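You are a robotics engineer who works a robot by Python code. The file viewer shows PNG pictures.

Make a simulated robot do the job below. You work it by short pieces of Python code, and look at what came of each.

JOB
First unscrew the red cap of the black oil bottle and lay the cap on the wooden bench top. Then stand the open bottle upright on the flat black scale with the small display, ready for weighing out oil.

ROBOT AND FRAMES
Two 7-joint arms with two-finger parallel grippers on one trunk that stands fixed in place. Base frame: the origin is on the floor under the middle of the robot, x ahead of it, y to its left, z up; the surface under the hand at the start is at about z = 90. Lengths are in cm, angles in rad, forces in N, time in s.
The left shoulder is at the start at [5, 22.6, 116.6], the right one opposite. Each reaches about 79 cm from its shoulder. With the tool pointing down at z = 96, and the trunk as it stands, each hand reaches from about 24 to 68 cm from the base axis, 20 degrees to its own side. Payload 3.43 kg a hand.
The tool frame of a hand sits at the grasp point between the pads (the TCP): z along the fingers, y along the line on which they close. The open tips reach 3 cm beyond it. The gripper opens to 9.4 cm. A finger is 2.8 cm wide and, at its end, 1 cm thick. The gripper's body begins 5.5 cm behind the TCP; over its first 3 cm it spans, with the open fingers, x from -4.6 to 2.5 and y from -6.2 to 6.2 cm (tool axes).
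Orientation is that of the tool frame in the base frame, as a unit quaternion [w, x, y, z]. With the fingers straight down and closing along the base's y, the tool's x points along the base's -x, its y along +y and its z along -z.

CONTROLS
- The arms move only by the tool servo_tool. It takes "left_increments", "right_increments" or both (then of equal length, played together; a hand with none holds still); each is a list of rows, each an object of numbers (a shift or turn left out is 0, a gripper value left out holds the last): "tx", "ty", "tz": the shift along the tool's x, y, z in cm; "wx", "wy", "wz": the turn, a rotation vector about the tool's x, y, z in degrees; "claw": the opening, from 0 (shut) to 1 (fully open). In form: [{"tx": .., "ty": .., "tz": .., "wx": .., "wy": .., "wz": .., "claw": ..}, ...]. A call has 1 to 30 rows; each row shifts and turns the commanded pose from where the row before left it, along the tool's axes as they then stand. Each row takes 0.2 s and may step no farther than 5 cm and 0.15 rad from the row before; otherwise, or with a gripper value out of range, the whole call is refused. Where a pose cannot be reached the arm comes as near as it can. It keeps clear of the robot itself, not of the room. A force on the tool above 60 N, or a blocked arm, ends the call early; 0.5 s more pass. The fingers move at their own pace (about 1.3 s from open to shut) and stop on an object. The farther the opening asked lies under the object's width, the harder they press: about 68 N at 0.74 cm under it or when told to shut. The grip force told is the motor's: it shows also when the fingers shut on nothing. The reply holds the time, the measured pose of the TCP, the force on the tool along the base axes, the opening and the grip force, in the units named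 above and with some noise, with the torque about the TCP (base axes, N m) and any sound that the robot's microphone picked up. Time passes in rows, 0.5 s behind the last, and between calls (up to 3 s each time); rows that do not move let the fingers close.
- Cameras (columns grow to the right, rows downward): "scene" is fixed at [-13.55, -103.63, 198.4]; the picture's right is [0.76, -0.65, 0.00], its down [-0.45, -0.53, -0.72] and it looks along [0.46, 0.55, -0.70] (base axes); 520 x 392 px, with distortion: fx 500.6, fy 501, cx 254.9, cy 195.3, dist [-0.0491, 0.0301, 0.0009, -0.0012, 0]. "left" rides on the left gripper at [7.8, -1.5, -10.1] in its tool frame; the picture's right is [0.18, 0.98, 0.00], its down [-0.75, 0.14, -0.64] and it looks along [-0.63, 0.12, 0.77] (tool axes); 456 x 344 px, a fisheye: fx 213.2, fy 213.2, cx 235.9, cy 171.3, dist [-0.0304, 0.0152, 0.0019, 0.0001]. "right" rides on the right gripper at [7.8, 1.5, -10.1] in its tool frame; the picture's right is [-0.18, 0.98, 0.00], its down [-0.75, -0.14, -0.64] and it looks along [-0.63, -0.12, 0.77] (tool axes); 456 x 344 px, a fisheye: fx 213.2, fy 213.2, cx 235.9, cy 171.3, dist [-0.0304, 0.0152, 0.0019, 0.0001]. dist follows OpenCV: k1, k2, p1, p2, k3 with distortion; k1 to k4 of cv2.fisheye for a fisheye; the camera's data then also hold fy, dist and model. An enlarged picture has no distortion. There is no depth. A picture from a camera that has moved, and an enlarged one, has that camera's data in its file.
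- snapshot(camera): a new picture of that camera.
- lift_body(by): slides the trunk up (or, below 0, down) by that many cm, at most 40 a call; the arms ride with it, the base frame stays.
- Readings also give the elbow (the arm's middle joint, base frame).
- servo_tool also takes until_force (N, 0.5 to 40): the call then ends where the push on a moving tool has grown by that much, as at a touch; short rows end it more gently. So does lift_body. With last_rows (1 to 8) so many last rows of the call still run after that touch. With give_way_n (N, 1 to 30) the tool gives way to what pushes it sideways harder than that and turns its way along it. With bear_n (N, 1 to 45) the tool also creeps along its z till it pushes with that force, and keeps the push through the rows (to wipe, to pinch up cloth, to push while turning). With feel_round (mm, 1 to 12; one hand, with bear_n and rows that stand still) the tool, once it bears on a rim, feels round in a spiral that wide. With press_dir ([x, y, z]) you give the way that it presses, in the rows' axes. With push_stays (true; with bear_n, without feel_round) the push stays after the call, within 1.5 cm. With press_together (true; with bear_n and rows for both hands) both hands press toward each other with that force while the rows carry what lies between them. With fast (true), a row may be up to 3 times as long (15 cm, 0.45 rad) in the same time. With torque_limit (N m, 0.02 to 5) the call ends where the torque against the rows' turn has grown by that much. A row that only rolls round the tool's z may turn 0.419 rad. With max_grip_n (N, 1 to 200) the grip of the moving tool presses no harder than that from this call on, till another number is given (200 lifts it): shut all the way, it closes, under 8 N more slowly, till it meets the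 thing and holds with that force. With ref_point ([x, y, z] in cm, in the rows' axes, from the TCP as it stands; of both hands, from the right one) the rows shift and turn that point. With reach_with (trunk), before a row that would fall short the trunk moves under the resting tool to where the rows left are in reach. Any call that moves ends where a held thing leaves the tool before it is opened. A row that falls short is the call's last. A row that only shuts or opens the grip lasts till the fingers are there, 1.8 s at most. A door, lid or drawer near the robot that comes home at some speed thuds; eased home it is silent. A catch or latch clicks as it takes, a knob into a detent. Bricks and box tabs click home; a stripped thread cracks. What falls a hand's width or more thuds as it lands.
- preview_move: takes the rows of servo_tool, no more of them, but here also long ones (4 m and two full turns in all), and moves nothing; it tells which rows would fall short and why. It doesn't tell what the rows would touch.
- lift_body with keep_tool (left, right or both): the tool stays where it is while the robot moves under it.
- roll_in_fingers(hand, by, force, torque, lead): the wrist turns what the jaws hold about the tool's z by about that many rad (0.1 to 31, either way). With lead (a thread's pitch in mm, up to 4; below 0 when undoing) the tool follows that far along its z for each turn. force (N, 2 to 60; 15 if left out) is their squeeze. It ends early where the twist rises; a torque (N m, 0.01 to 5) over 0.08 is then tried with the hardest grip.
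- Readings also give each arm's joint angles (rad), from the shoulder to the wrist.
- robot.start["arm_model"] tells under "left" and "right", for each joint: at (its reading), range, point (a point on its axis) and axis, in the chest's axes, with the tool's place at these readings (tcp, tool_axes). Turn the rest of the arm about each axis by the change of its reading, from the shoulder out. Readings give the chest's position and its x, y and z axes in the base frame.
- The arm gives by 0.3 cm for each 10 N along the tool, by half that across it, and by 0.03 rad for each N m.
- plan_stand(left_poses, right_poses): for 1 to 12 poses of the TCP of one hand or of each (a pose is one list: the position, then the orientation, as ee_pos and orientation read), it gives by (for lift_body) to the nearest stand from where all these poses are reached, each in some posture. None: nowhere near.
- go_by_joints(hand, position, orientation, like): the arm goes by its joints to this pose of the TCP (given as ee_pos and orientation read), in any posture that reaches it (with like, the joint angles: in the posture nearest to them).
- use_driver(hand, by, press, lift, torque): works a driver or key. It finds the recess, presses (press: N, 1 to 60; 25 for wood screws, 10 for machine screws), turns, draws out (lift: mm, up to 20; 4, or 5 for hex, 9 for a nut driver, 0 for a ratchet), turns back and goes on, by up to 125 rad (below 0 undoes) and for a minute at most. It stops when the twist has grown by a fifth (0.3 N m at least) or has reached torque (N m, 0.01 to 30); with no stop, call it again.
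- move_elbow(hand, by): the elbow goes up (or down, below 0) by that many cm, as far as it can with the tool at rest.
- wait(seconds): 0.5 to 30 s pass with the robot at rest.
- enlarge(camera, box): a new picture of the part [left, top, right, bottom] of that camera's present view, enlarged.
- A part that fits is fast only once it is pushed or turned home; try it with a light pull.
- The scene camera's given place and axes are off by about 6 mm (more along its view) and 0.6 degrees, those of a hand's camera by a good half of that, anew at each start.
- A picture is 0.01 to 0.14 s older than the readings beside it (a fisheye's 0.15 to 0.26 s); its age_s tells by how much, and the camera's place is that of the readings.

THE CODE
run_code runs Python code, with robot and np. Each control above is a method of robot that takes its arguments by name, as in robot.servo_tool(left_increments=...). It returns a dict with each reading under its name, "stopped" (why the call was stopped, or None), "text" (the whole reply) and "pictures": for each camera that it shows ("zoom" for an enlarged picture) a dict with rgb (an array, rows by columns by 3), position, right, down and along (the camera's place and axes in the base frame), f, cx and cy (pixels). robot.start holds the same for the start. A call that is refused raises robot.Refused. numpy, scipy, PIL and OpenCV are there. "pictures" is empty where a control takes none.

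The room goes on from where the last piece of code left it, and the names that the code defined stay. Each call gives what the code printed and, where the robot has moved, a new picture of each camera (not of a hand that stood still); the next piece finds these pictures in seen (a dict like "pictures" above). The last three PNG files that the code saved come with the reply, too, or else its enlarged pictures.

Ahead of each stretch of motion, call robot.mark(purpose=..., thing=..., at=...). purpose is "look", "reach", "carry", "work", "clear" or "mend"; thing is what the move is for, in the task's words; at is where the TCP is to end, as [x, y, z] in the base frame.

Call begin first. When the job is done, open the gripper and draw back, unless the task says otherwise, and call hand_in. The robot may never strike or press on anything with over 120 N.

Request:
begin()

```text
The code runs in /workdir/runs/start0.
time: 0.0
left_ee_pos: [28.36, -0.98, 129.32]
left_orientation: [0.0, -0.001, 1.0, -0.001]
left_ft_force: [-0.2, 0.6, -0.4]
left_moment: [-0.01, 0.01, -0.03]
left_finger_gap: 9.41
left_grasp_force: 0.0
left_joint angles: [2.22, 0.166, -1.21, 1.538, -0.883, 1.974, -1.499]
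left_elbow: [28.73, 25.87, 135.51]
right_ee_pos: [27.25, -30.63, 123.45]
right_orientation: [0.0, -0.001, 1.0, 0.0]
right_ft_force: [-0.1, 0.3, 1.1]
right_moment: [0.01, 0.0, 0.0]
right_finger_gap: 9.39
right_grasp_force: 0.1
right_joint angles: [0.12, 2.143, 0.534, 2.03, -0.742, 1.81, -2.45]
right_elbow: [4.83, -47.29, 134.15]
trunk travel left (down, up): [-19.4, 7.3]
chest position: [0.03, -0.04, 116.61]
chest axes: [[1.0, 0.0004, 0.0], [-0.0004, 1.0, 0.0], [0.0, 0.0, 1.0]]
at 0 s; pictures: scene, right, left
```

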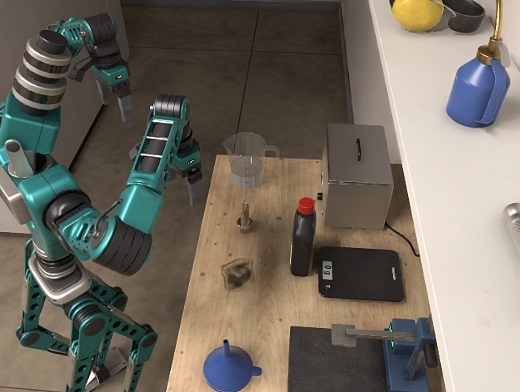

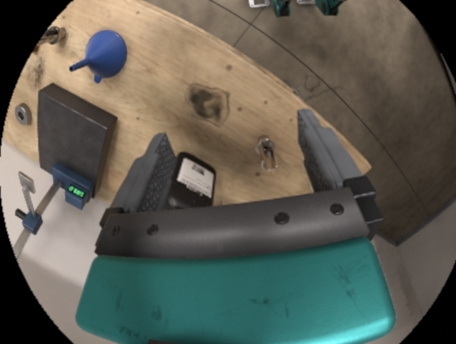

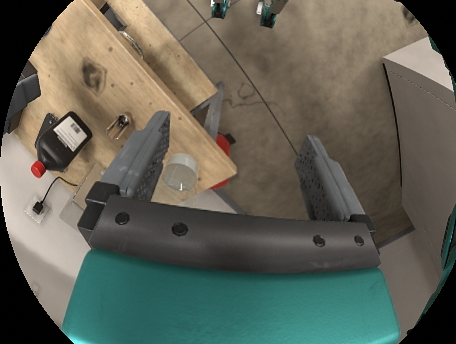

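```python
import json
from PIL import Image
s=robot.start
print(s.keys())
print(s['arm_model'])
for k,v in s['pictures'].items():
    print(k,{a:b for a,b in v.items() if a!='rgb'})
z1=robot.enlarge(camera='scene',box=[260,180,420,310])
print(z1['text'])
print({a:b for a,b in z1['pictures']['zoom'].items() if a!='rgb'})
z2=robot.enlarge(camera='left',box=[10,90,150,200])
z3=robot.enlarge(camera='scene',box=[160,100,460,392])
```

```text
dict_keys(['stopped', 'text', 'time', 'left_ee_pos', 'left_orientation', 'left_ft_force', 'left_moment', 'left_finger_gap', 'left_grasp_force', 'left_joint angles', 'left_elbow', 'right_ee_pos', 'right_orientation', 'right_ft_force', 'right_moment', 'right_finger_gap', 'right_grasp_force', 'right_joint angles', 'right_elbow', 'trunk travel left (down, up)', 'chest position', 'chest axes', 'pictures', 'arm_model'])
{'left': {'at': [2.22006, 0.16633, -1.20986, 1.53746, -0.88331, 1.97467, -1.49941], 'range': [[-1.15192, 2.96706], [-0.40143, 2.56563], [-2.56563, 2.56563], [0.03491, 2.51327], [-2.86234, 2.86234], [-2.00713, 2.00713], [-3.00197, 3.00197]], 'point': [[5.0, 16.12, 0.0], [5.0, 22.56, 0.0], [12.16, 24.07, 5.43], [28.68, 25.75, 18.86], [29.66, 17.52, 23.74], [28.38, -0.81, 31.63], [28.38, -0.82, 26.13]], 'axis': [[0.0, -1.0, 0.0], [-0.6046, 0.0, 0.7965], [-0.7855, -0.1656, -0.5962], [0.6122, -0.3483, -0.7099], [0.0639, 0.9166, -0.3946], [0.9976, -0.0694, 0.0003], [-0.0002, 0.0017, 1.0]], 'slides': [False, False, False, False, False, False, False], 'tcp': [28.39, -0.84, 12.63], 'tool_axes': [[-1.0, -0.002, -0.0002], [-0.002, 1.0, -0.0017], [0.0002, -0.0017, -1.0]]}, 'right': {'at': [0.12008, 2.14257, 0.53477, 2.02929, -0.74264, 1.80921, -2.45062], 'range': [[-1.15192, 2.96706], [-0.40143, 2.56563], [-2.56563, 2.56563], [0.03491, 2.51327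], [-2.86234, 2.86234], [-2.00713, 2.00713], [-3.00197, 3.00197]], 'point': [[5.0, -16.12, 0.0], [5.0, -22.56, 0.0], [4.41, -30.23, 4.9], [4.64, -47.56, 17.38], [12.27, -42.99, 21.03], [27.24, -30.6, 25.75], [27.24, -30.6, 20.25]], 'axis': [[0.0, -1.0, 0.0], [-0.9928, 0.0, -0.1198], [-0.0648, -0.8409, 0.5373], [-0.5927, 0.4656, 0.6572], [0.7486, 0.6196, 0.2362], [-0.6377, 0.7703, 0.0001], [-0.0001, 0.0001, -1.0]], 'slides': [False, False, False, False, False, False, False], 'tcp': [27.24, -30.6, 6.75], 'tool_axes': [[-1.0, -0.0006, 0.0001], [-0.0006, 1.0, 0.0001], [-0.0001, 0.0001, -1.0]]}}
scene {'position': array([ -13.55, -103.63,  198.4 ]), 'right': array([ 0.7638, -0.6455,  0.    ]), 'down': array([-0.4502, -0.5327, -0.7166]), 'along': array([ 0.4626,  0.5474, -0.6974]), 'f': 500.6, 'cx': 254.9, 'cy': 195.3, 'fy': 501.0, 'dist': array([-0.0491,  0.0301,  0.0009, -0.0012,  0.    ]), 'model': 'radial', 'age_s': 0.025}
right {'position': array([ 19.4 , -29.15, 133.66]), 'right': array([ 1.822e-01,  9.833e-01, -2.000e-04]), 'down': array([ 0.754 , -0.1395,  0.6418]), 'along': array([ 0.6311, -0.1171, -0.7668]), 'f': 213.2, 'cx': 235.9, 'cy': 171.3, 'fy': 213.2, 'dist': array([-0.0304,  0.0152,  0.0019,  0.0001]), 'model': 'fisheye', 'age_s': 0.219}
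left {'position': array([ 20.62,  -2.4 , 139.35]), 'right': array([-0.1866,  0.9825, -0.0016]), 'down': array([0.7517, 0.1438, 0.6436]), 'along': array([ 0.6325,  0.1189, -0.7654]), 'f': 213.2, 'cx': 235.9, 'cy': 171.3, 'fy': 213.2, 'dist': array([-0.0304,  0.0152,  0.0019,  0.0001]), 'model': 'fisheye', 'age_s': 0.232}
2.99 times; it has an f, cx and cy of its own
{'position': array([ -13.55, -103.63,  198.4 ]), 'right': array([ 0.7638, -0.6455,  0.    ]), 'down': array([-0.4502, -0.5327, -0.7166]), 'along': array([ 0.4626,  0.5474, -0.6974]), 'f': 1498.7, 'cx': 3.0, 'cy': 46.0, 'age_s': 0.025}
at 0 s; pictures: 002_zoom.png, 003_zoom.png, 004_zoom.png
```

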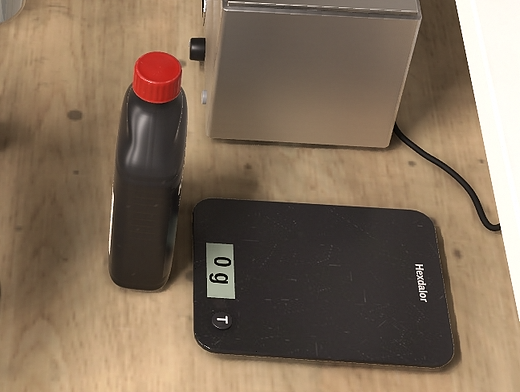

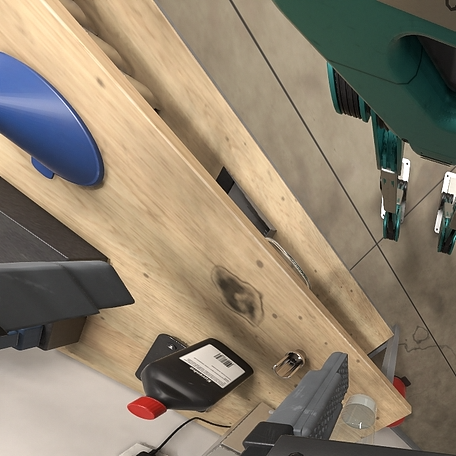

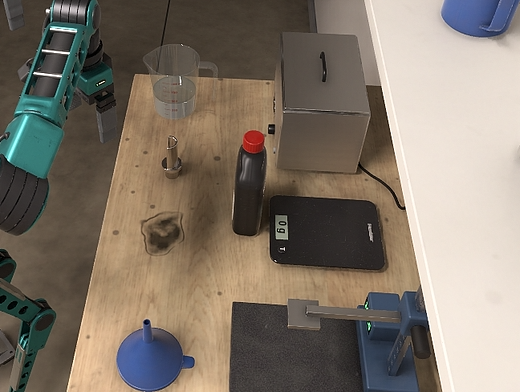

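```python
import cv2
from scipy.spatial.transform import Rotation as Rot
def ray(p,u,v):
    f=p['f']; fy=p.get('fy',f)
    K=np.array([[f,0,p['cx']],[0,fy,p['cy']],[0,0,1.]])
    pt=np.array([[[u,v]]],float)
    if p.get('model')=='fisheye': x,y=cv2.fisheye.undistortPoints(pt,K,np.array(p['dist']))[0,0]
    elif p.get('model')=='radial': x,y=cv2.undistortPoints(pt,K,np.array(p['dist']))[0,0]
    else: x,y=(u-p['cx'])/f,(v-p['cy'])/fy
    d=x*p['right']+y*p['down']+p['along']
    return np.array(p['position']),d/np.linalg.norm(d)
def proj(p,P):
    P=np.atleast_2d(np.array(P,float))-p['position']
    C=np.stack([P@p['right'],P@p['down'],P@p['along']],1)
    f=p['f']; fy=p.get('fy',f)
    K=np.array([[f,0,p['cx']],[0,fy,p['cy']],[0,0,1.]])
    if p.get('model')=='fisheye': return cv2.fisheye.projectPoints(C[None],np.zeros(3),np.zeros(3),K,np.array(p['dist']))[0].reshape(-1,2)
    d=np.array(p['dist']) if p.get('model')=='radial' else np.zeros(5)
    return cv2.projectPoints(C,np.zeros(3),np.zeros(3),K,d)[0].reshape(-1,2)
def onz(p,u,v,z):
    o,d=ray(p,u,v); return o+d*(z-o[2])/d[2]
def tri(*rs):
    A=np.zeros((3,3));b=np.zeros(3)
    for o,d in rs:
        M=np.eye(3)-np.outer(d,d);A+=M;b+=M@o
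    P=np.linalg.solve(A,b)
    return P,[round(float(np.linalg.norm(np.cross(P-o,d))),2) for o,d in rs]
def zoom(cam,box,name=None,sc=2):
    p=robot.enlarge(camera=cam,box=box)['pictures']['zoom']
    if name:
        im=Image.fromarray(p['rgb']); im.resize((im.width*sc,im.height*sc),Image.BICUBIC).save(name)
    return p
np.set_printoptions(precision=2,suppress=True)
S1=zoom('scene',[255,190,360,285],'s1.png')
L1=zoom('left',[25,110,100,185],'l1.png')
R1=zoom('right',[160,140,230,215],'r1.png')
for p in (S1,L1,R1): print(p['rgb'].shape,{a:b for a,b in p.items() if a!='rgb'})
```

```text
(392, 520, 3) {'position': array([ -13.55, -103.63,  198.4 ]), 'right': array([ 0.76, -0.65,  0.  ]), 'down': array([-0.45, -0.53, -0.72]), 'along': array([ 0.46,  0.55, -0.7 ]), 'f': 2057.9, 'cx': 42.8, 'cy': 21.9, 'age_s': 0.025}
(456, 456, 3) {'position': array([ 20.62,  -2.4 , 139.35]), 'right': array([-0.19,  0.98, -0.  ]), 'down': array([0.75, 0.14, 0.64]), 'along': array([ 0.63,  0.12, -0.77]), 'f': 508.5, 'cx': 838.2, 'cy': 323.7, 'age_s': 0.232}
(456, 456, 3) {'position': array([ 19.4 , -29.15, 133.66]), 'right': array([ 0.18,  0.98, -0.  ]), 'down': array([ 0.75, -0.14,  0.64]), 'along': array([ 0.63, -0.12, -0.77]), 'f': 1219.1, 'cx': 476.1, 'cy': 189.1, 'age_s': 0.219}
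at 0 s; pictures: s1.png, l1.png, r1.png
```

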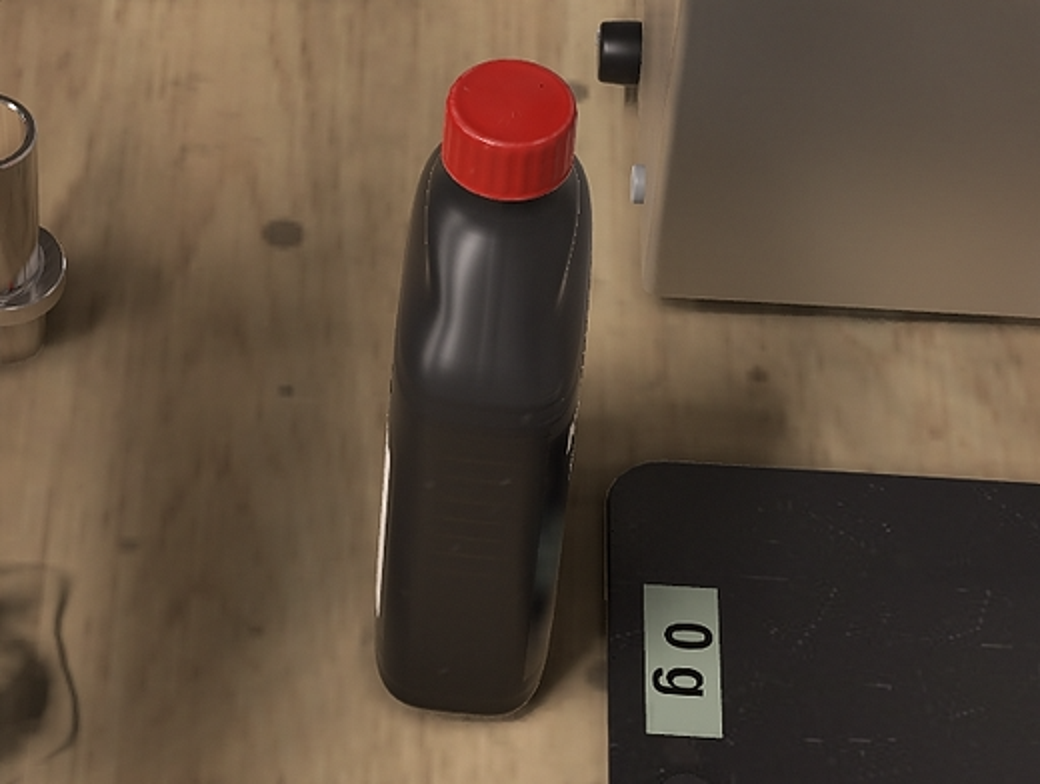

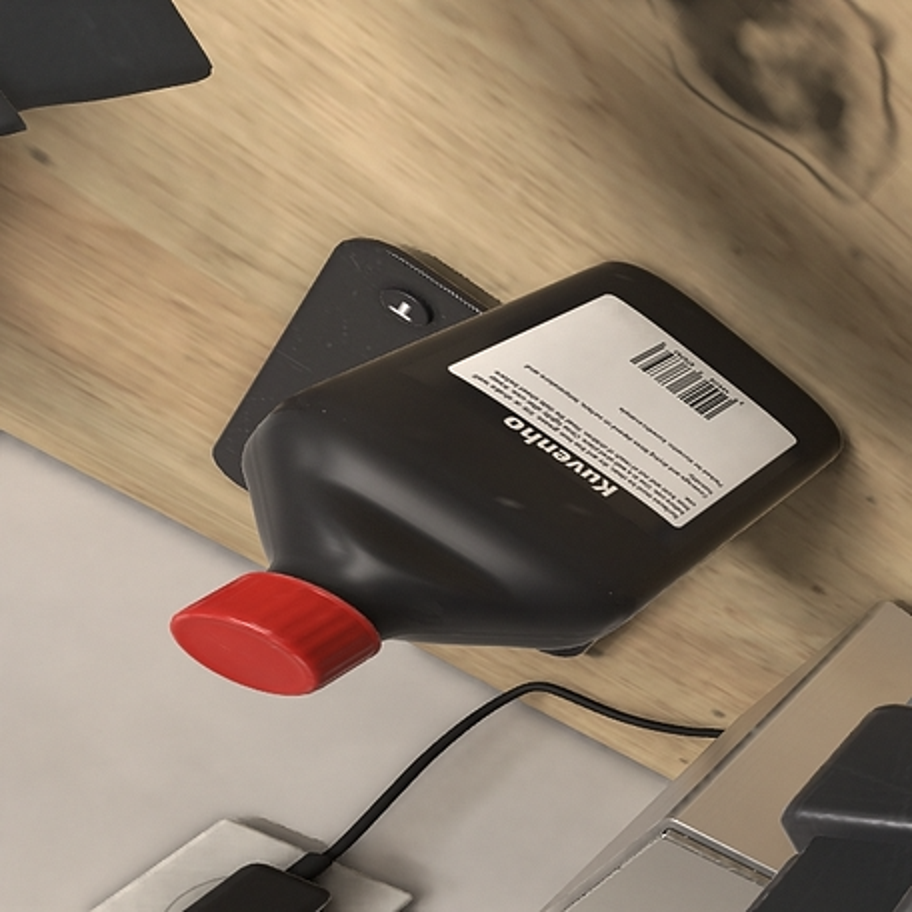

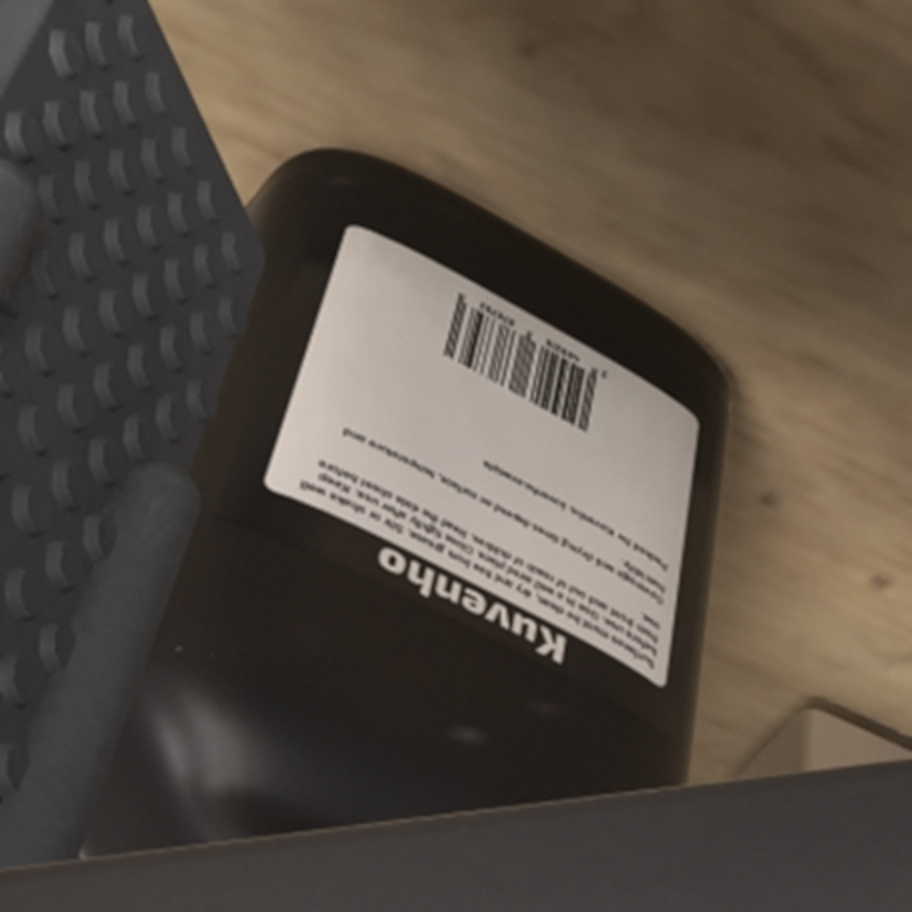

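```python
def r2(p,u,v,sc=2): return ray(p,(u+.5)/sc-.5,(v+.5)/sc-.5)
print('cap top',tri(r2(S1,511,102),r2(L1,242,654)))
for n,a,b in [('lab1',(607,293),(350,224)),('lab2',(798,440),(699,419)),('lab3',(679,529),(665,688)),('lab4',(447,368),(263,485)),('K',(613,496),(563,662))]:
    print(n,tri(r2(L1,*a),r2(R1,*b)))
Z1=z1['pictures']['zoom'];Z3=z3['pictures']['zoom']
print('T',tri(ray(Z1,221.5,320),r2(L1,405,310)))
sc=s['pictures']['scene'];pl=s['pictures']['left'];pr=s['pictures']['right']
print('knot',tri(ray(sc,237,273),ray(pl,93,76),ray(pr,208,103)))
print('funnel tip',tri(ray(sc,226,342),ray(pr,71,69)))
for n,uv in [('sc1',(192,198)),('sc2',(435,208)),('sc3',(456,370)),('sc4',(193,352))]: print(n,onz(Z1,*uv,92))
for n,uv in [('box1',(211,140)),('box2',(388,148))]: print(n,onz(Z1,*uv,90))
for n,uv in [('bench',(134,74)),('bench',(67,391)),('plug',(172,176)),('jug',(175,110)),('plate',(232,303)),('funnel',(150,360))]: print(n,onz(Z3,*uv,90))
# top-down map
big=zoom('scene',[150,90,460,392])
xs=np.arange(95,10,-0.1);ys=np.arange(15,-95,-0.1)
X,Y=np.meshgrid(xs,ys,indexing='ij')
def topdown(p,z,name):
    uv=proj(p,np.stack([X.ravel(),Y.ravel(),np.full(X.size,z)],1)).astype(np.float32).reshape(*X.shape,2)
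    im=cv2.remap(p['rgb'],uv[...,0],uv[...,1],cv2.INTER_CUBIC)
    for x in range(20,100,10):
        cv2.line(im,(0,int((95-x)*10)),(1100,int((95-x)*10)),(0,255,0),1);cv2.putText(im,str(x),(2,int((95-x)*10)),0,.5,(255,255,0))
    for y in range(-90,20,10):
        cv2.line(im,(int((15-y)*10),0),(int((15-y)*10),1000),(0,255,0),1);cv2.putText(im,str(y),(int((15-y)*10),14),0,.5,(255,0,0))
    Image.fromarray(im).save(name)
topdown(big,90,'top.png')
S2=zoom('scene',[205,120,325,240],'s2.png')
S3=zoom('scene',[280,270,450,392],'s3.png')
```

```text
cap top (array([ 51.52, -46.24, 112.89]), [0.31, 0.31])
lab1 (array([ 46.34, -46.61,  93.83]), [0.33, 0.33])
lab2 (array([ 52.97, -41.03,  93.53]), [0.33, 0.33])
lab3 (array([ 53.13, -41.12, 101.35]), [0.34, 0.34])
lab4 (array([ 46.52, -46.83, 101.42]), [0.31, 0.31])
K (array([ 51.37, -42.58, 101.96]), [0.28, 0.28])
T (array([ 49.86, -57.95,  92.27]), [0.37, 0.37])
knot (array([ 35.46, -38.28,  90.06]), [0.05, 0.39, 0.34])
funnel tip (array([ 16.81, -58.26, 102.2 ]), [0.04, 0.04])
sc1 [ 57.37 -46.71  92.  ]
sc2 [ 73.52 -61.92  92.  ]
sc3 [ 60.87 -74.03  92.  ]
sc4 [ 45.41 -58.63  92.  ]
box1 [ 65.36 -41.66  90.  ]
box2 [ 77.71 -53.46  90.  ]
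bench [61.04  4.94 90.  ]
bench [  2.77 -53.82  90.  ]
plug [ 46.4 -28.2  90. ]
jug [ 60.4  -12.28  90.  ]
plate [ 35.04 -59.47  90.  ]
funnel [ 16.67 -58.45  90.  ]
at 0 s; pictures: top.png, s2.png, s3.png
```

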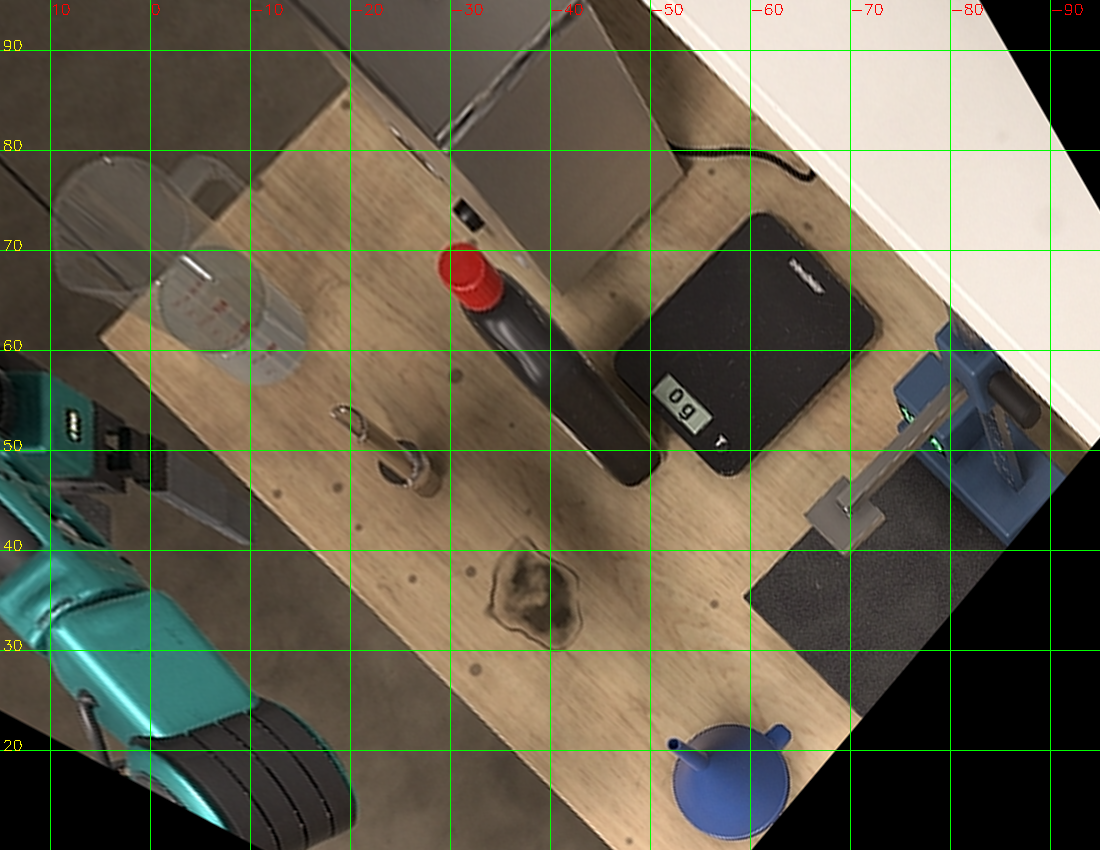

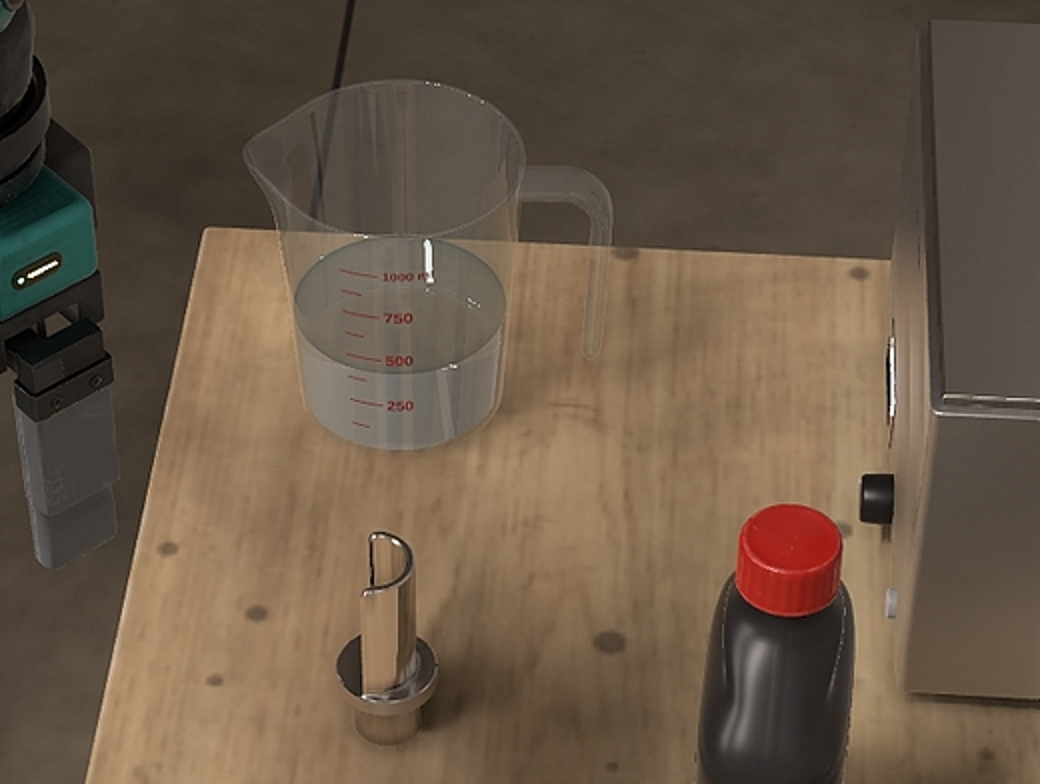

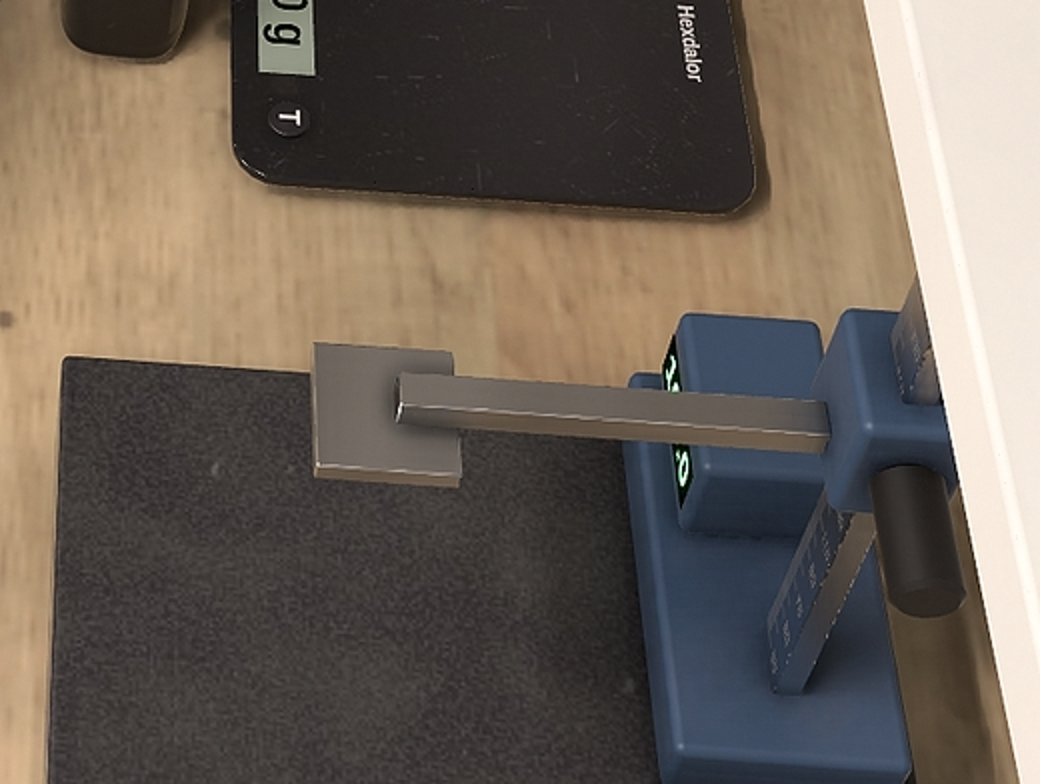

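```python
R2=zoom('right',[10,80,130,240],'r2.png')
R3=zoom('right',[235,115,300,185],'r3.png')
L2=zoom('left',[90,100,240,215],'l2.png')
print('pad',tri(r2(S3,387,410),ray(pr,27,181)))
print('plate corner',tri(r2(S3,63,357),ray(pr,117,118),r2(L1,212,72)))
```

```text
pad (array([ 31.33, -76.65, 112.84]), [0.2, 0.2])
plate corner (array([ 35.76, -59.9 ,  91.98]), [1.21, 3.46, 4.61])
at 0 s; pictures: r2.png, r3.png, l2.png
```

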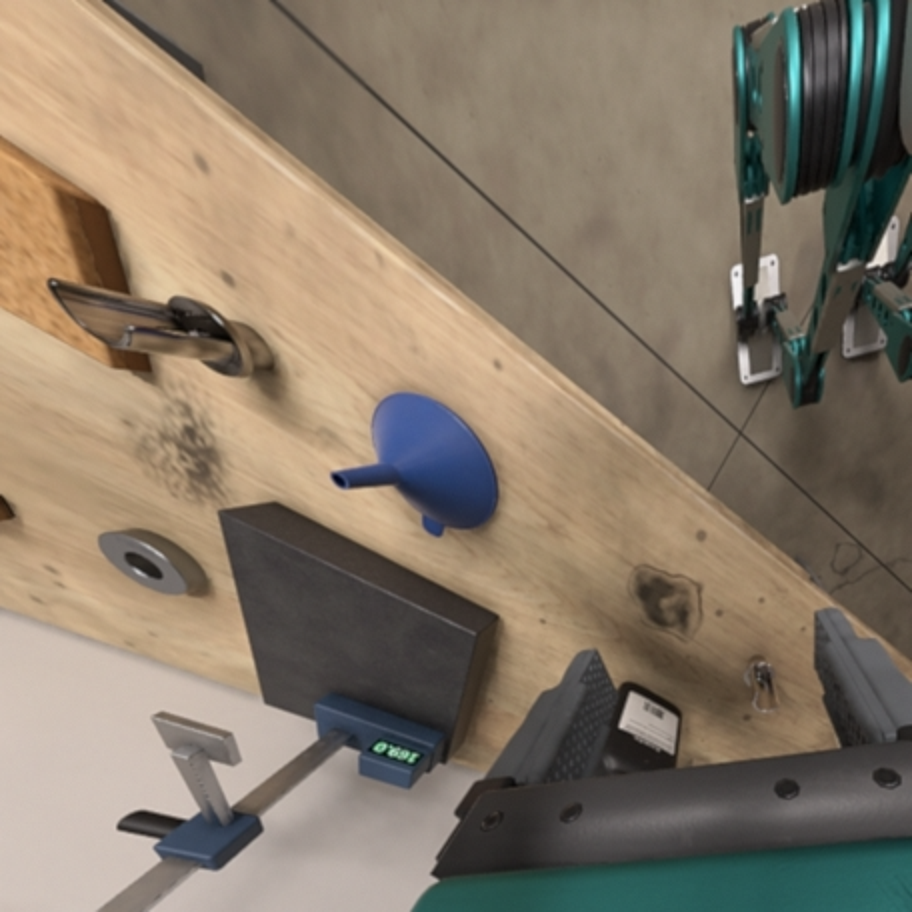

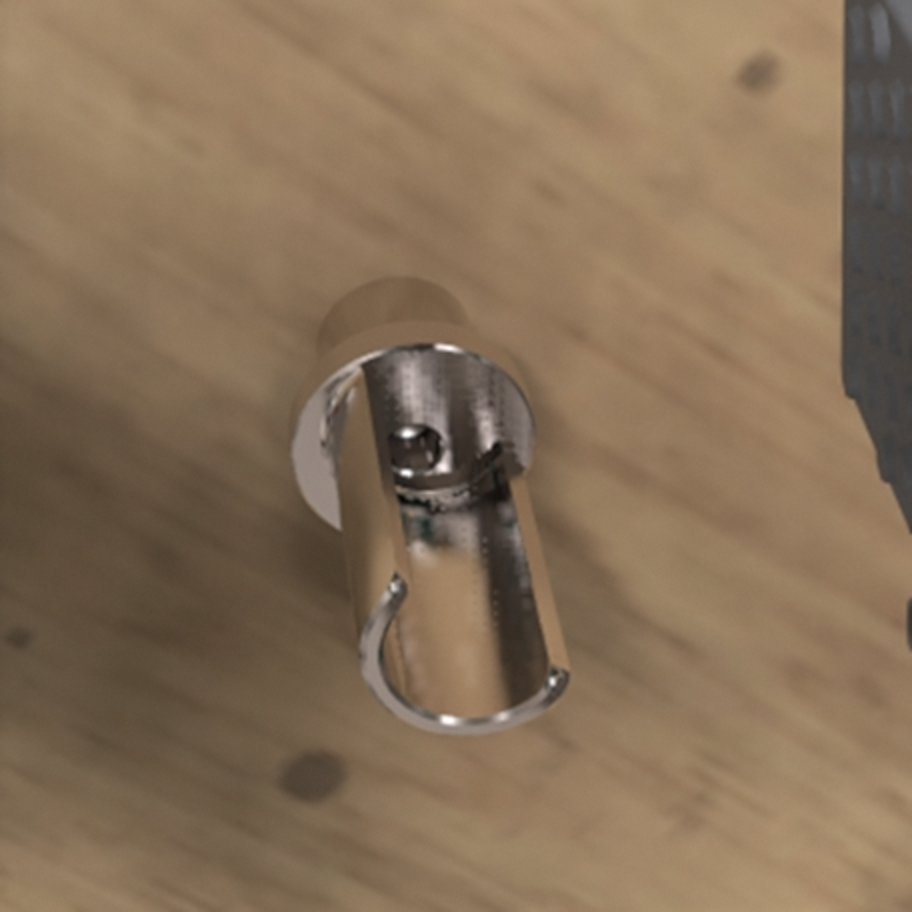

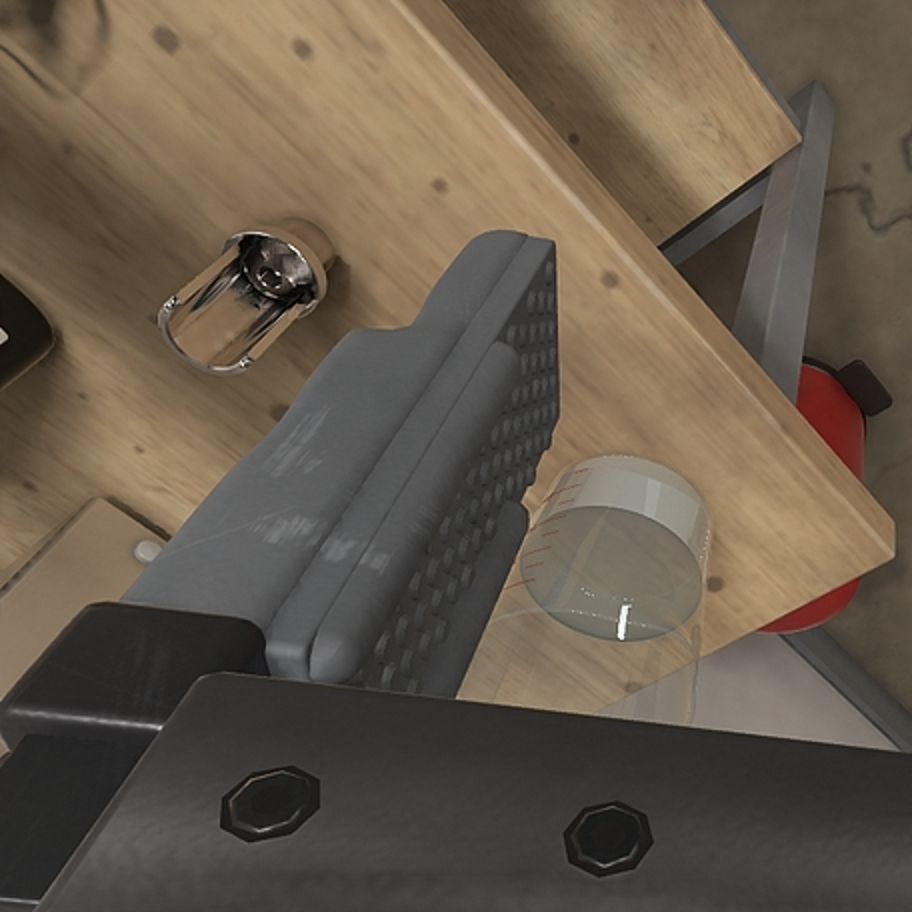

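```python
print('plate corner',tri(r2(S3,63,357),r2(R2,478,632),r2(L1,207,77)))
print('plate corner',tri(r2(S3,63,357),r2(R2,478,632)))
print('pad corner',tri(r2(S3,314,343),r2(R2,226,737)))
print('spout tipA',tri(r2(S2,363,593),r2(R3,397,585),r2(L2,168,305)))
print('spout tipB',tri(r2(S2,373,536),r2(R3,558,680),r2(L2,243,365)))
print('edge L',[onz(L2,u/2,v/2,90) for u,v in [(400,5),(640,262),(893,555),(700,660)]])
print('edge R',[onz(R2,u/2,v/2,90) for u,v in [(450,292),(690,488),(900,655)]])
print('edge S',[onz(S2,u/2,v/2,90) for u,v in [(204,228),(86,780)]])
print('jug',onz(S2,400/2,448/2,90),onz(S2,245/2,150/2,106),onz(S2,400/2,236/2,106))
print('bottle bottom near',onz(S1,455/2,715/2,90),onz(S1,375/2,650/2,91),onz(S1,546/2,660/2,91))
print('cap',onz(S1,446/2,103/2,112.9),onz(S1,577/2,103/2,112.9),onz(S1,511/2,59/2,112.9),onz(S1,511/2,144/2,112.9))
print([ (z,onz(S1,507/2,200/2,z)) for z in (110,110.5,111)])
print('bottom L',[onz(L1,u/2,v/2,90.3) for u,v in [(612,262),(650,272),(730,322),(810,388),(840,445)]])
print('bottom R',[onz(R1,u/2,v/2,90.3) for u,v in [(290,165),(350,148),(520,228),(680,322),(728,385)]])
AM=s['arm_model']
def fk(h,q,chest=np.array([0.03,-0.04,116.65]),pts=False):
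    m=AM[h];R=np.eye(3);t=np.zeros(3);P=[]
    for i in range(7):
        p=np.array(m['point'][i]);a=np.array(m['axis'][i])
        P.append(R@p+t+chest)
        Ri=Rot.from_rotvec(a*(q[i]-m['at'][i])).as_matrix()
        t=t+R@(p-Ri@p);R=R@Ri
    pos=R@np.array(m['tcp'])+t+chest;Rt=R@np.array(m['tool_axes']).T
    return (pos,Rt,np.array(P)) if pts else (pos,Rt)
from scipy.optimize import least_squares
def ik(h,pos,R,q0,w=0.05,chest=np.array([0.03,-0.04,116.65])):
    rg=np.array(AM[h]['range']);q0=np.clip(q0,rg[:,0]+.021,rg[:,1]-.021)
    def f(q):
        p,Rt=fk(h,q,chest)
        return np.r_[p-pos,30*Rot.from_matrix(Rt@R.T).as_rotvec(),w*(q-q0)]
    r=least_squares(f,q0,bounds=(rg[:,0]+.02,rg[:,1]-.02))
    return r.x,np.linalg.norm(r.fun[:6])
def side(yaw,pitch=0):
    y=np.radians(yaw);p=np.radians(pitch)
    z=np.array([np.cos(y)*np.cos(p),np.sin(y)*np.cos(p),-np.sin(p)])
    x=np.array([np.cos(y)*np.sin(p),np.sin(y)*np.sin(p),np.cos(p)])
    return np.stack([x,np.cross(z,x),z],1)
def q2R(q): return Rot.from_quat([q[1],q[2],q[3],q[0]]).as_matrix()
def R2q(R):
    x,y,z,w=Rot.from_matrix(R).as_quat();return [w,x,y,z]
rng=np.random.default_rng(0)
rg=np.array(AM['right']['range'])
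for i in range(14):
    q0=np.array(AM['right']['at']) if i==0 else rng.uniform(rg[:,0],rg[:,1])
    q,e=ik('right',np.array([50.5,-47,101.5]),side(41,10),q0)
    print(q,round(e,2),fk('right',q,pts=True)[2][3])
```

```text
plate corner (array([ 35.86, -60.69,  93.26]), [1.86, 3.43, 4.74])
plate corner (array([ 32.77, -61.48,  95.37]), [0.13, 0.13])
pad corner (array([ 31.3 , -73.61, 113.25]), [0.03, 0.03])
spout tipA (array([ 45.26, -28.34, 100.02]), [0.34, 0.27, 0.54])
spout tipB (array([ 47.74, -25.92,  99.95]), [0.33, 0.28, 0.53])
edge L [array([ 35.14, -21.6 ,  90.  ]), array([ 45.23, -10.9 ,  90.  ]), array([62.24,  5.56, 90.  ]), array([74.27, -5.87, 90.  ])]
edge R [array([  6.5 , -48.98,  90.  ]), array([ 23.39, -32.39,  90.  ]), array([49.43, -6.17, 90.  ])]
edge S [array([61.12,  4.81, 90.  ]), array([ 34.43, -21.99,  90.  ])]
jug [ 58.32 -14.58  90.  ] [ 54.88  -7.97 106.  ] [ 56.38 -17.23 106.  ]
bottle bottom near [ 47.39 -50.03  90.  ] [ 46.64 -46.98  91.  ] [ 50.6  -50.85  91.  ]
cap [ 49.64 -45.25 112.9 ] [ 52.57 -47.73 112.9 ] [ 52.39 -45.16 112.9 ] [ 49.91 -47.69 112.9 ]
[(110, array([ 50.34, -47.38, 110.  ])), (110.5, array([ 49.98, -47.7 , 110.5 ])), (111, array([ 49.62, -48.01, 111.  ]))]
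bottom L [array([ 47.05, -49.32,  90.3 ]), array([ 47.24, -47.75,  90.3 ]), array([ 49.23, -44.95,  90.3 ]), array([ 52.31, -42.29,  90.3 ]), array([ 55.61, -41.86,  90.3 ])]
bottom R [array([ 46.57, -48.75,  90.3 ]), array([ 46.39, -47.32,  90.3 ]), array([ 49.1 , -44.36,  90.3 ]), array([ 52.32, -41.56,  90.3 ]), array([ 54.34, -40.93,  90.3 ])]
[ 0.11  1.25 -0.1   1.32 -0.49  0.92 -1.51] 0.0 [  8.09 -51.38 107.19]
[ 1.24  0.84 -2.55  0.05  1.05  1.67 -1.83] 8.61 [ 24.41 -44.55 108.31]
[ 0.79  0.28  1.1   1.32 -2.23  1.99 -1.3 ] 0.0 [ 26.04 -32.78  97.1 ]
[ 0.45  0.54  0.69  1.32 -1.66  1.6  -1.14] 0.0 [ 17.38 -39.3   94.38]
[-0.43  1.81 -0.21  1.89  1.57  0.5   2.98] 13.37 [  9.65 -52.2  122.08]
[ 0.46  0.52  0.71  1.32 -1.69  1.62 -1.14] 0.0 [ 17.89 -38.85  94.34]
[ 0.21  0.86  0.34  1.32 -1.16  1.22 -1.2 ] 0.0 [ 10.85 -46.11  98.2 ]
[ 0.51  1.44 -0.77  1.32 -0.05  0.87 -1.78] 0.0 [  8.82 -52.57 112.8 ]
[-0.46  2.55  0.1   2.33 -2.84  1.02 -2.98] 46.69 [ 18.09 -39.49 138.36]
[ 1.8   0.58 -2.55  0.05 -2.84 -1.38 -2.98] 50.2 [ 30.7  -38.4  120.96]
[ 1.22  0.8   1.96  0.05  2.84  1.71 -1.82] 8.61 [ 23.37 -45.75 109.24]
[ 0.44  1.43 -0.68  1.32 -0.07  0.87 -1.76] 0.0 [  8.73 -52.53 112.46]
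[ 1.09  1.48 -1.44  1.32  0.11  0.87 -1.88] 0.0 [  9.41 -52.67 114.67]
[ 0.38  0.61  0.6   1.32 -1.54  1.5  -1.14] 0.0 [ 15.53 -41.02  94.79]
at 0 s; pictures: none, as the robot has not moved
```

```python
from scipy.spatial.transform import Slerp
from scipy.interpolate import CubicSpline, PchipInterpolator
last=s
def pose(h,r=None):
    r=r or last
    return np.array(r[h+'_ee_pos'],float),q2R(r[h+'_orientation'])
def prof(n,a=0.25):
    t=(np.arange(n)+.5)/n
    v=np.minimum(1,np.minimum(t,1-t)/a);v=np.sin(v*np.pi/2)
    return np.cumsum(v)/v.sum()
def bez(P,t):
    P=[np.array(p,float) for p in P]
    while len(P)>1: P=[(1-t)*a+t*b for a,b in zip(P[:-1],P[1:])]
    return P[0]
def path(P,R0,R1,n,a=0.25,rf=lambda t:t):
    w=Rot.from_matrix(R0.T@R1).as_rotvec()
    return [(bez(P,t),R0@Rot.from_rotvec(w*rf(t)).as_matrix()) for t in prof(n,a)]
def rows(p0,R0,ps,claw=None):
    out=[]
    for i,(p,R) in enumerate(ps):
        d=R0.T@(p-p0);w=np.degrees(Rot.from_matrix(R0.T@R).as_rotvec())
        r=dict(tx=float(d[0]),ty=float(d[1]),tz=float(d[2]),wx=float(w[0]),wy=float(w[1]),wz=float(w[2]))
        if claw is not None: r['claw']=float(claw[i] if hasattr(claw,'__len__') else claw)
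        out.append(r);p0,R0=p,R
    return out
def chk(rs): print(len(rs),'max step',max(np.linalg.norm([r['tx'],r['ty'],r['tz']]) for r in rs),max(np.radians(np.linalg.norm([r['wx'],r['wy'],r['wz']])) for r in rs))
def sim(h,ps,step=2):
    q=np.array(last[h+'_joint angles']);c=np.array(last['chest position'])
    for i,(p,R) in enumerate(ps):
        q,e=ik(h,p,R,q,chest=c)
        if i%step==0 or i==len(ps)-1:
            J=fk(h,q,c,True)[2];print(i,'tcp',p,'q',q,'e%.2f'%e,'elb',J[3],'wr',J[5])
B=np.array([51.3,-46.2,0]);ax=np.array([np.cos(np.radians(41)),np.sin(np.radians(41)),0])
pre=B-11*ax+[0,0,105];Rpre=side(36,15)
p0,R0=pose('right')
ps=path([p0,p0+[4,-12,0],pre-4*ax+[-2,2,7],pre],R0,Rpre,24,a=.22)
rs=rows(p0,R0,ps,1);chk(rs);sim('right',ps)
print(robot.preview_move(right_increments=rs)['text'])
```

```text
24 max step 1.935315837303865 0.13116824513830083
0 tcp [ 27.34 -30.89 123.45] q [ 0.12  2.14  0.53  2.02 -0.74  1.81 -2.45] e0.00 elb [  4.65 -47.73 133.81] wr [ 27.41 -31.11 142.45]
2 tcp [ 28.03 -32.86 123.32] q [ 0.14  2.07  0.47  1.95 -0.74  1.84 -2.4 ] e0.00 elb [  4.65 -48.8  132.13] wr [ 28.51 -34.76 142.22]
4 tcp [ 29.27 -36.06 122.7 ] q [ 0.17  1.97  0.37  1.84 -0.75  1.87 -2.32] e0.00 elb [  4.74 -50.29 129.28] wr [ 30.01 -40.77 141.09]
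6 tcp [ 30.73 -39.42 121.52] q [ 0.21  1.86  0.28  1.72 -0.75  1.89 -2.22] e0.00 elb [  4.98 -51.55 126.06] wr [ 31.12 -47.06 138.91]
8 tcp [ 32.28 -42.56 119.9 ] q [ 0.27  1.74  0.2   1.59 -0.77  1.89 -2.1 ] e0.00 elb [  5.45 -52.47 122.49] wr [ 31.7  -52.81 135.89]
10 tcp [ 33.91 -45.44 117.93] q [ 0.33  1.55  0.22  1.48 -0.86  1.93 -1.92] e0.00 elb [  6.92 -52.99 117.13] wr [ 31.78 -57.8  132.21]
12 tcp [ 35.58 -47.98 115.72] q [ 0.26  1.4   0.36  1.38 -0.95  1.94 -1.77] e0.00 elb [  8.03 -52.65 112.71] wr [ 31.45 -61.79 128.09]
14 tcp [ 37.27 -50.11 113.34] q [ 0.19  1.29  0.47  1.31 -1.01  1.87 -1.65] e0.00 elb [  8.2  -52.07 109.63] wr [ 30.81 -64.63 123.76]
16 tcp [ 38.94 -51.77 110.89] q [ 0.12  1.2   0.56  1.28 -1.05  1.76 -1.51] e0.00 elb [  7.93 -51.29 106.82] wr [ 30.   -66.2  119.43]
18 tcp [ 40.59 -52.9  108.47] q [ 0.05  1.1   0.63  1.3  -1.09  1.62 -1.36] e0.00 elb [  7.3  -50.23 104.03] wr [ 29.17 -66.44 115.33]
20 tcp [ 42.04 -53.4  106.36] q [-0.01  1.01  0.68  1.35 -1.14  1.47 -1.2 ] e0.00 elb [  6.44 -48.99 101.48] wr [ 28.5  -65.49 111.95]
22 tcp [ 42.89 -53.43 105.15] q [-0.05  0.95  0.7   1.41 -1.17  1.36 -1.09] e0.00 elb [  5.8  -48.12 100.01] wr [ 28.19 -64.38 110.14]
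23 tcp [ 43.   -53.42 105.  ] q [-0.05  0.95  0.7   1.41 -1.18  1.35 -1.08] e0.00 elb [  5.71 -47.99  99.82] wr [ 28.15 -64.2  109.92]
every row is in reach
at 0 s; pictures: scene
```

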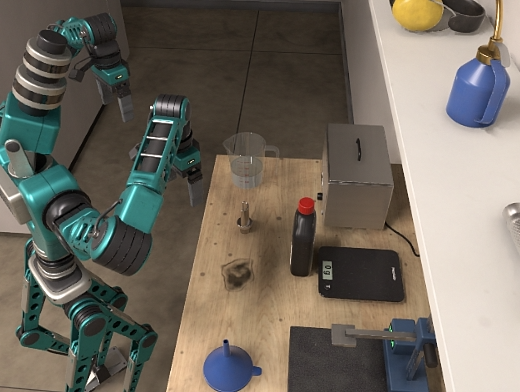

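```python
def ike(h,pos,R,q0,ez,chest=np.array([0.03,-0.04,116.65])):
    rg=np.array(AM[h]['range']);q0=np.clip(q0,rg[:,0]+.021,rg[:,1]-.021)
    def f(q):
        p,Rt,J=fk(h,q,chest,True)
        return np.r_[p-pos,30*Rot.from_matrix(Rt@R.T).as_rotvec(),0.3*(J[3][2]-ez),0.01*(q-q0)]
    r=least_squares(f,q0,bounds=(rg[:,0]+.02,rg[:,1]-.02))
    return r.x,np.linalg.norm(r.fun[:6])
def segd(P,a,b):
    t=np.clip((P-a)@(b-a)/((b-a)@(b-a)),0,1);return np.linalg.norm(P-a-t*(b-a))
OB={'fun':np.array([16.8,-58.3,102.2]),'pad':np.array([31.3,-73.6,113.2]),'cap':np.array([51.3,-46.2,112.])}
def clr(h,q,c=np.array([0.03,-0.04,116.65])):
    p,R,J=fk(h,q,c,True)
    return {k:round(float(min(segd(P,J[3],J[5]),segd(P,J[5],p))),1) for k,P in OB.items()}
qs=np.array(s['right_joint angles'])
G=B-1.4*ax+[0,0,101];RG=side(41,10)
for ez in (116,119,122,125,128):
    for pp,RR in ((pre,Rpre),(G,RG)):
        q,e=ike('right',pp,RR,np.array([0,1.9,-.2,1.4,.3,1.1,-2]),ez);print(ez,q,round(e,2),fk('right',q,pts=True)[2][3],clr('right',q))
qpre,e=ike('right',pre,Rpre,np.array([0,1.9,-.2,1.4,.3,1.1,-2]),125)
for t in np.linspace(0,1,11):
    q=qs+(qpre-qs)*t;p,R,J=fk('right',q,pts=True);print(round(t,1),p,J[3],J[5],clr('right',q))
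H1=zoom('scene',[140,85,230,215],'h1.png');H2=zoom('scene',[60,5,150,125],'h2.png')
```

```text
116 [ 1.61  1.75 -1.82  1.41 -0.15  0.94 -1.64] 0.0 [  1.64 -52.85 116.  ] {'fun': 10.2, 'pad': 10.4, 'cap': 13.0}
116 [ 1.63  1.47 -2.07  1.32  0.24  0.88 -1.97] 0.0 [  9.93 -52.65 116.  ] {'fun': 10.2, 'pad': 16.8, 'cap': 11.1}
119 [ 0.96  1.75 -1.32  1.41  0.07  0.93 -1.78] 0.0 [  2.52 -52.85 119.  ] {'fun': 11.3, 'pad': 10.4, 'cap': 13.0}
119 [ 2.03  1.42 -2.55  1.31  0.38  0.91 -2.05] 0.06 [ 10.84 -52.47 117.65] {'fun': 11.2, 'pad': 16.7, 'cap': 11.1}
122 [ 0.42  1.8  -0.93  1.41  0.3   0.95 -1.93] 0.0 [  3.93 -52.56 122.  ] {'fun': 12.3, 'pad': 10.4, 'cap': 13.0}
122 [-0.84  1.91  0.06  1.32  0.77  1.02 -2.27] 0.0 [ 14.03 -51.19 122.  ] {'fun': 14.0, 'pad': 16.7, 'cap': 11.1}
125 [ 0.06  1.89 -0.74  1.41  0.54  1.01 -2.09] 0.0 [  6.04 -51.87 125.  ] {'fun': 13.2, 'pad': 10.4, 'cap': 13.0}
125 [-0.87  2.11 -0.18  1.32  1.09  1.18 -2.4 ] 0.0 [ 17.98 -48.86 125.  ] {'fun': 16.2, 'pad': 16.9, 'cap': 11.1}
128 [-0.23  2.02 -0.67  1.41  0.81  1.12 -2.24] 0.0 [  9.32 -50.53 128.  ] {'fun': 14.0, 'pad': 10.4, 'cap': 13.0}
128 [-0.99  2.36 -0.43  1.33  1.45  1.44 -2.49] 0.14 [ 23.59 -44.56 126.69] {'fun': 18.1, 'pad': 17.4, 'cap': 11.0}
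0.0 [ 27.24 -30.64 123.37] [  4.67 -47.59 134.04] [ 27.28 -30.63 142.37] {'fun': 35.7, 'pad': 42.7, 'cap': 30.8}
0.1 [ 28.28 -30.12 122.09] [  4.99 -48.14 133.23] [ 29.93 -34.25 140.56] {'fun': 34.7, 'pad': 41.4, 'cap': 29.8}
0.2 [ 29.69 -29.9  121.18] [  5.27 -48.67 132.39] [ 32.12 -37.99 138.19] {'fun': 33.7, 'pad': 39.4, 'cap': 28.5}
0.3 [ 31.52 -30.18 120.46] [  5.52 -49.17 131.51] [ 33.79 -41.77 135.34] {'fun': 32.4, 'pad': 36.5, 'cap': 26.2}
0.4 [ 33.73 -31.16 119.7 ] [  5.72 -49.65 130.62] [ 34.86 -45.53 132.08] {'fun': 30.6, 'pad': 33.0, 'cap': 23.2}
0.5 [ 36.18 -32.95 118.68] [  5.88 -50.1  129.7 ] [ 35.31 -49.19 128.51] {'fun': 28.4, 'pad': 28.8, 'cap': 19.9}
0.6 [ 38.64 -35.61 117.19] [  6.   -50.52 128.77] [ 35.11 -52.68 124.74] {'fun': 25.7, 'pad': 24.2, 'cap': 16.5}
0.7 [ 40.84 -39.11 115.07] [  6.07 -50.91 127.83] [ 34.26 -55.97 120.88] {'fun': 22.8, 'pad': 19.5, 'cap': 12.9}
0.8 [ 42.47 -43.36 112.3 ] [  6.1  -51.26 126.88] [ 32.78 -59.   117.05] {'fun': 19.6, 'pad': 15.2, 'cap': 9.3}
0.9 [ 43.27 -48.2  108.89] [  6.09 -51.58 125.94] [ 30.73 -61.75 113.36] {'fun': 16.3, 'pad': 11.9, 'cap': 8.8}
1.0 [ 43.   -53.42 105.  ] [  6.04 -51.87 125.  ] [ 28.15 -64.21 109.92] {'fun': 13.2, 'pad': 10.4, 'cap': 13.0}
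at 0 s; pictures: h1.png, h2.png
```

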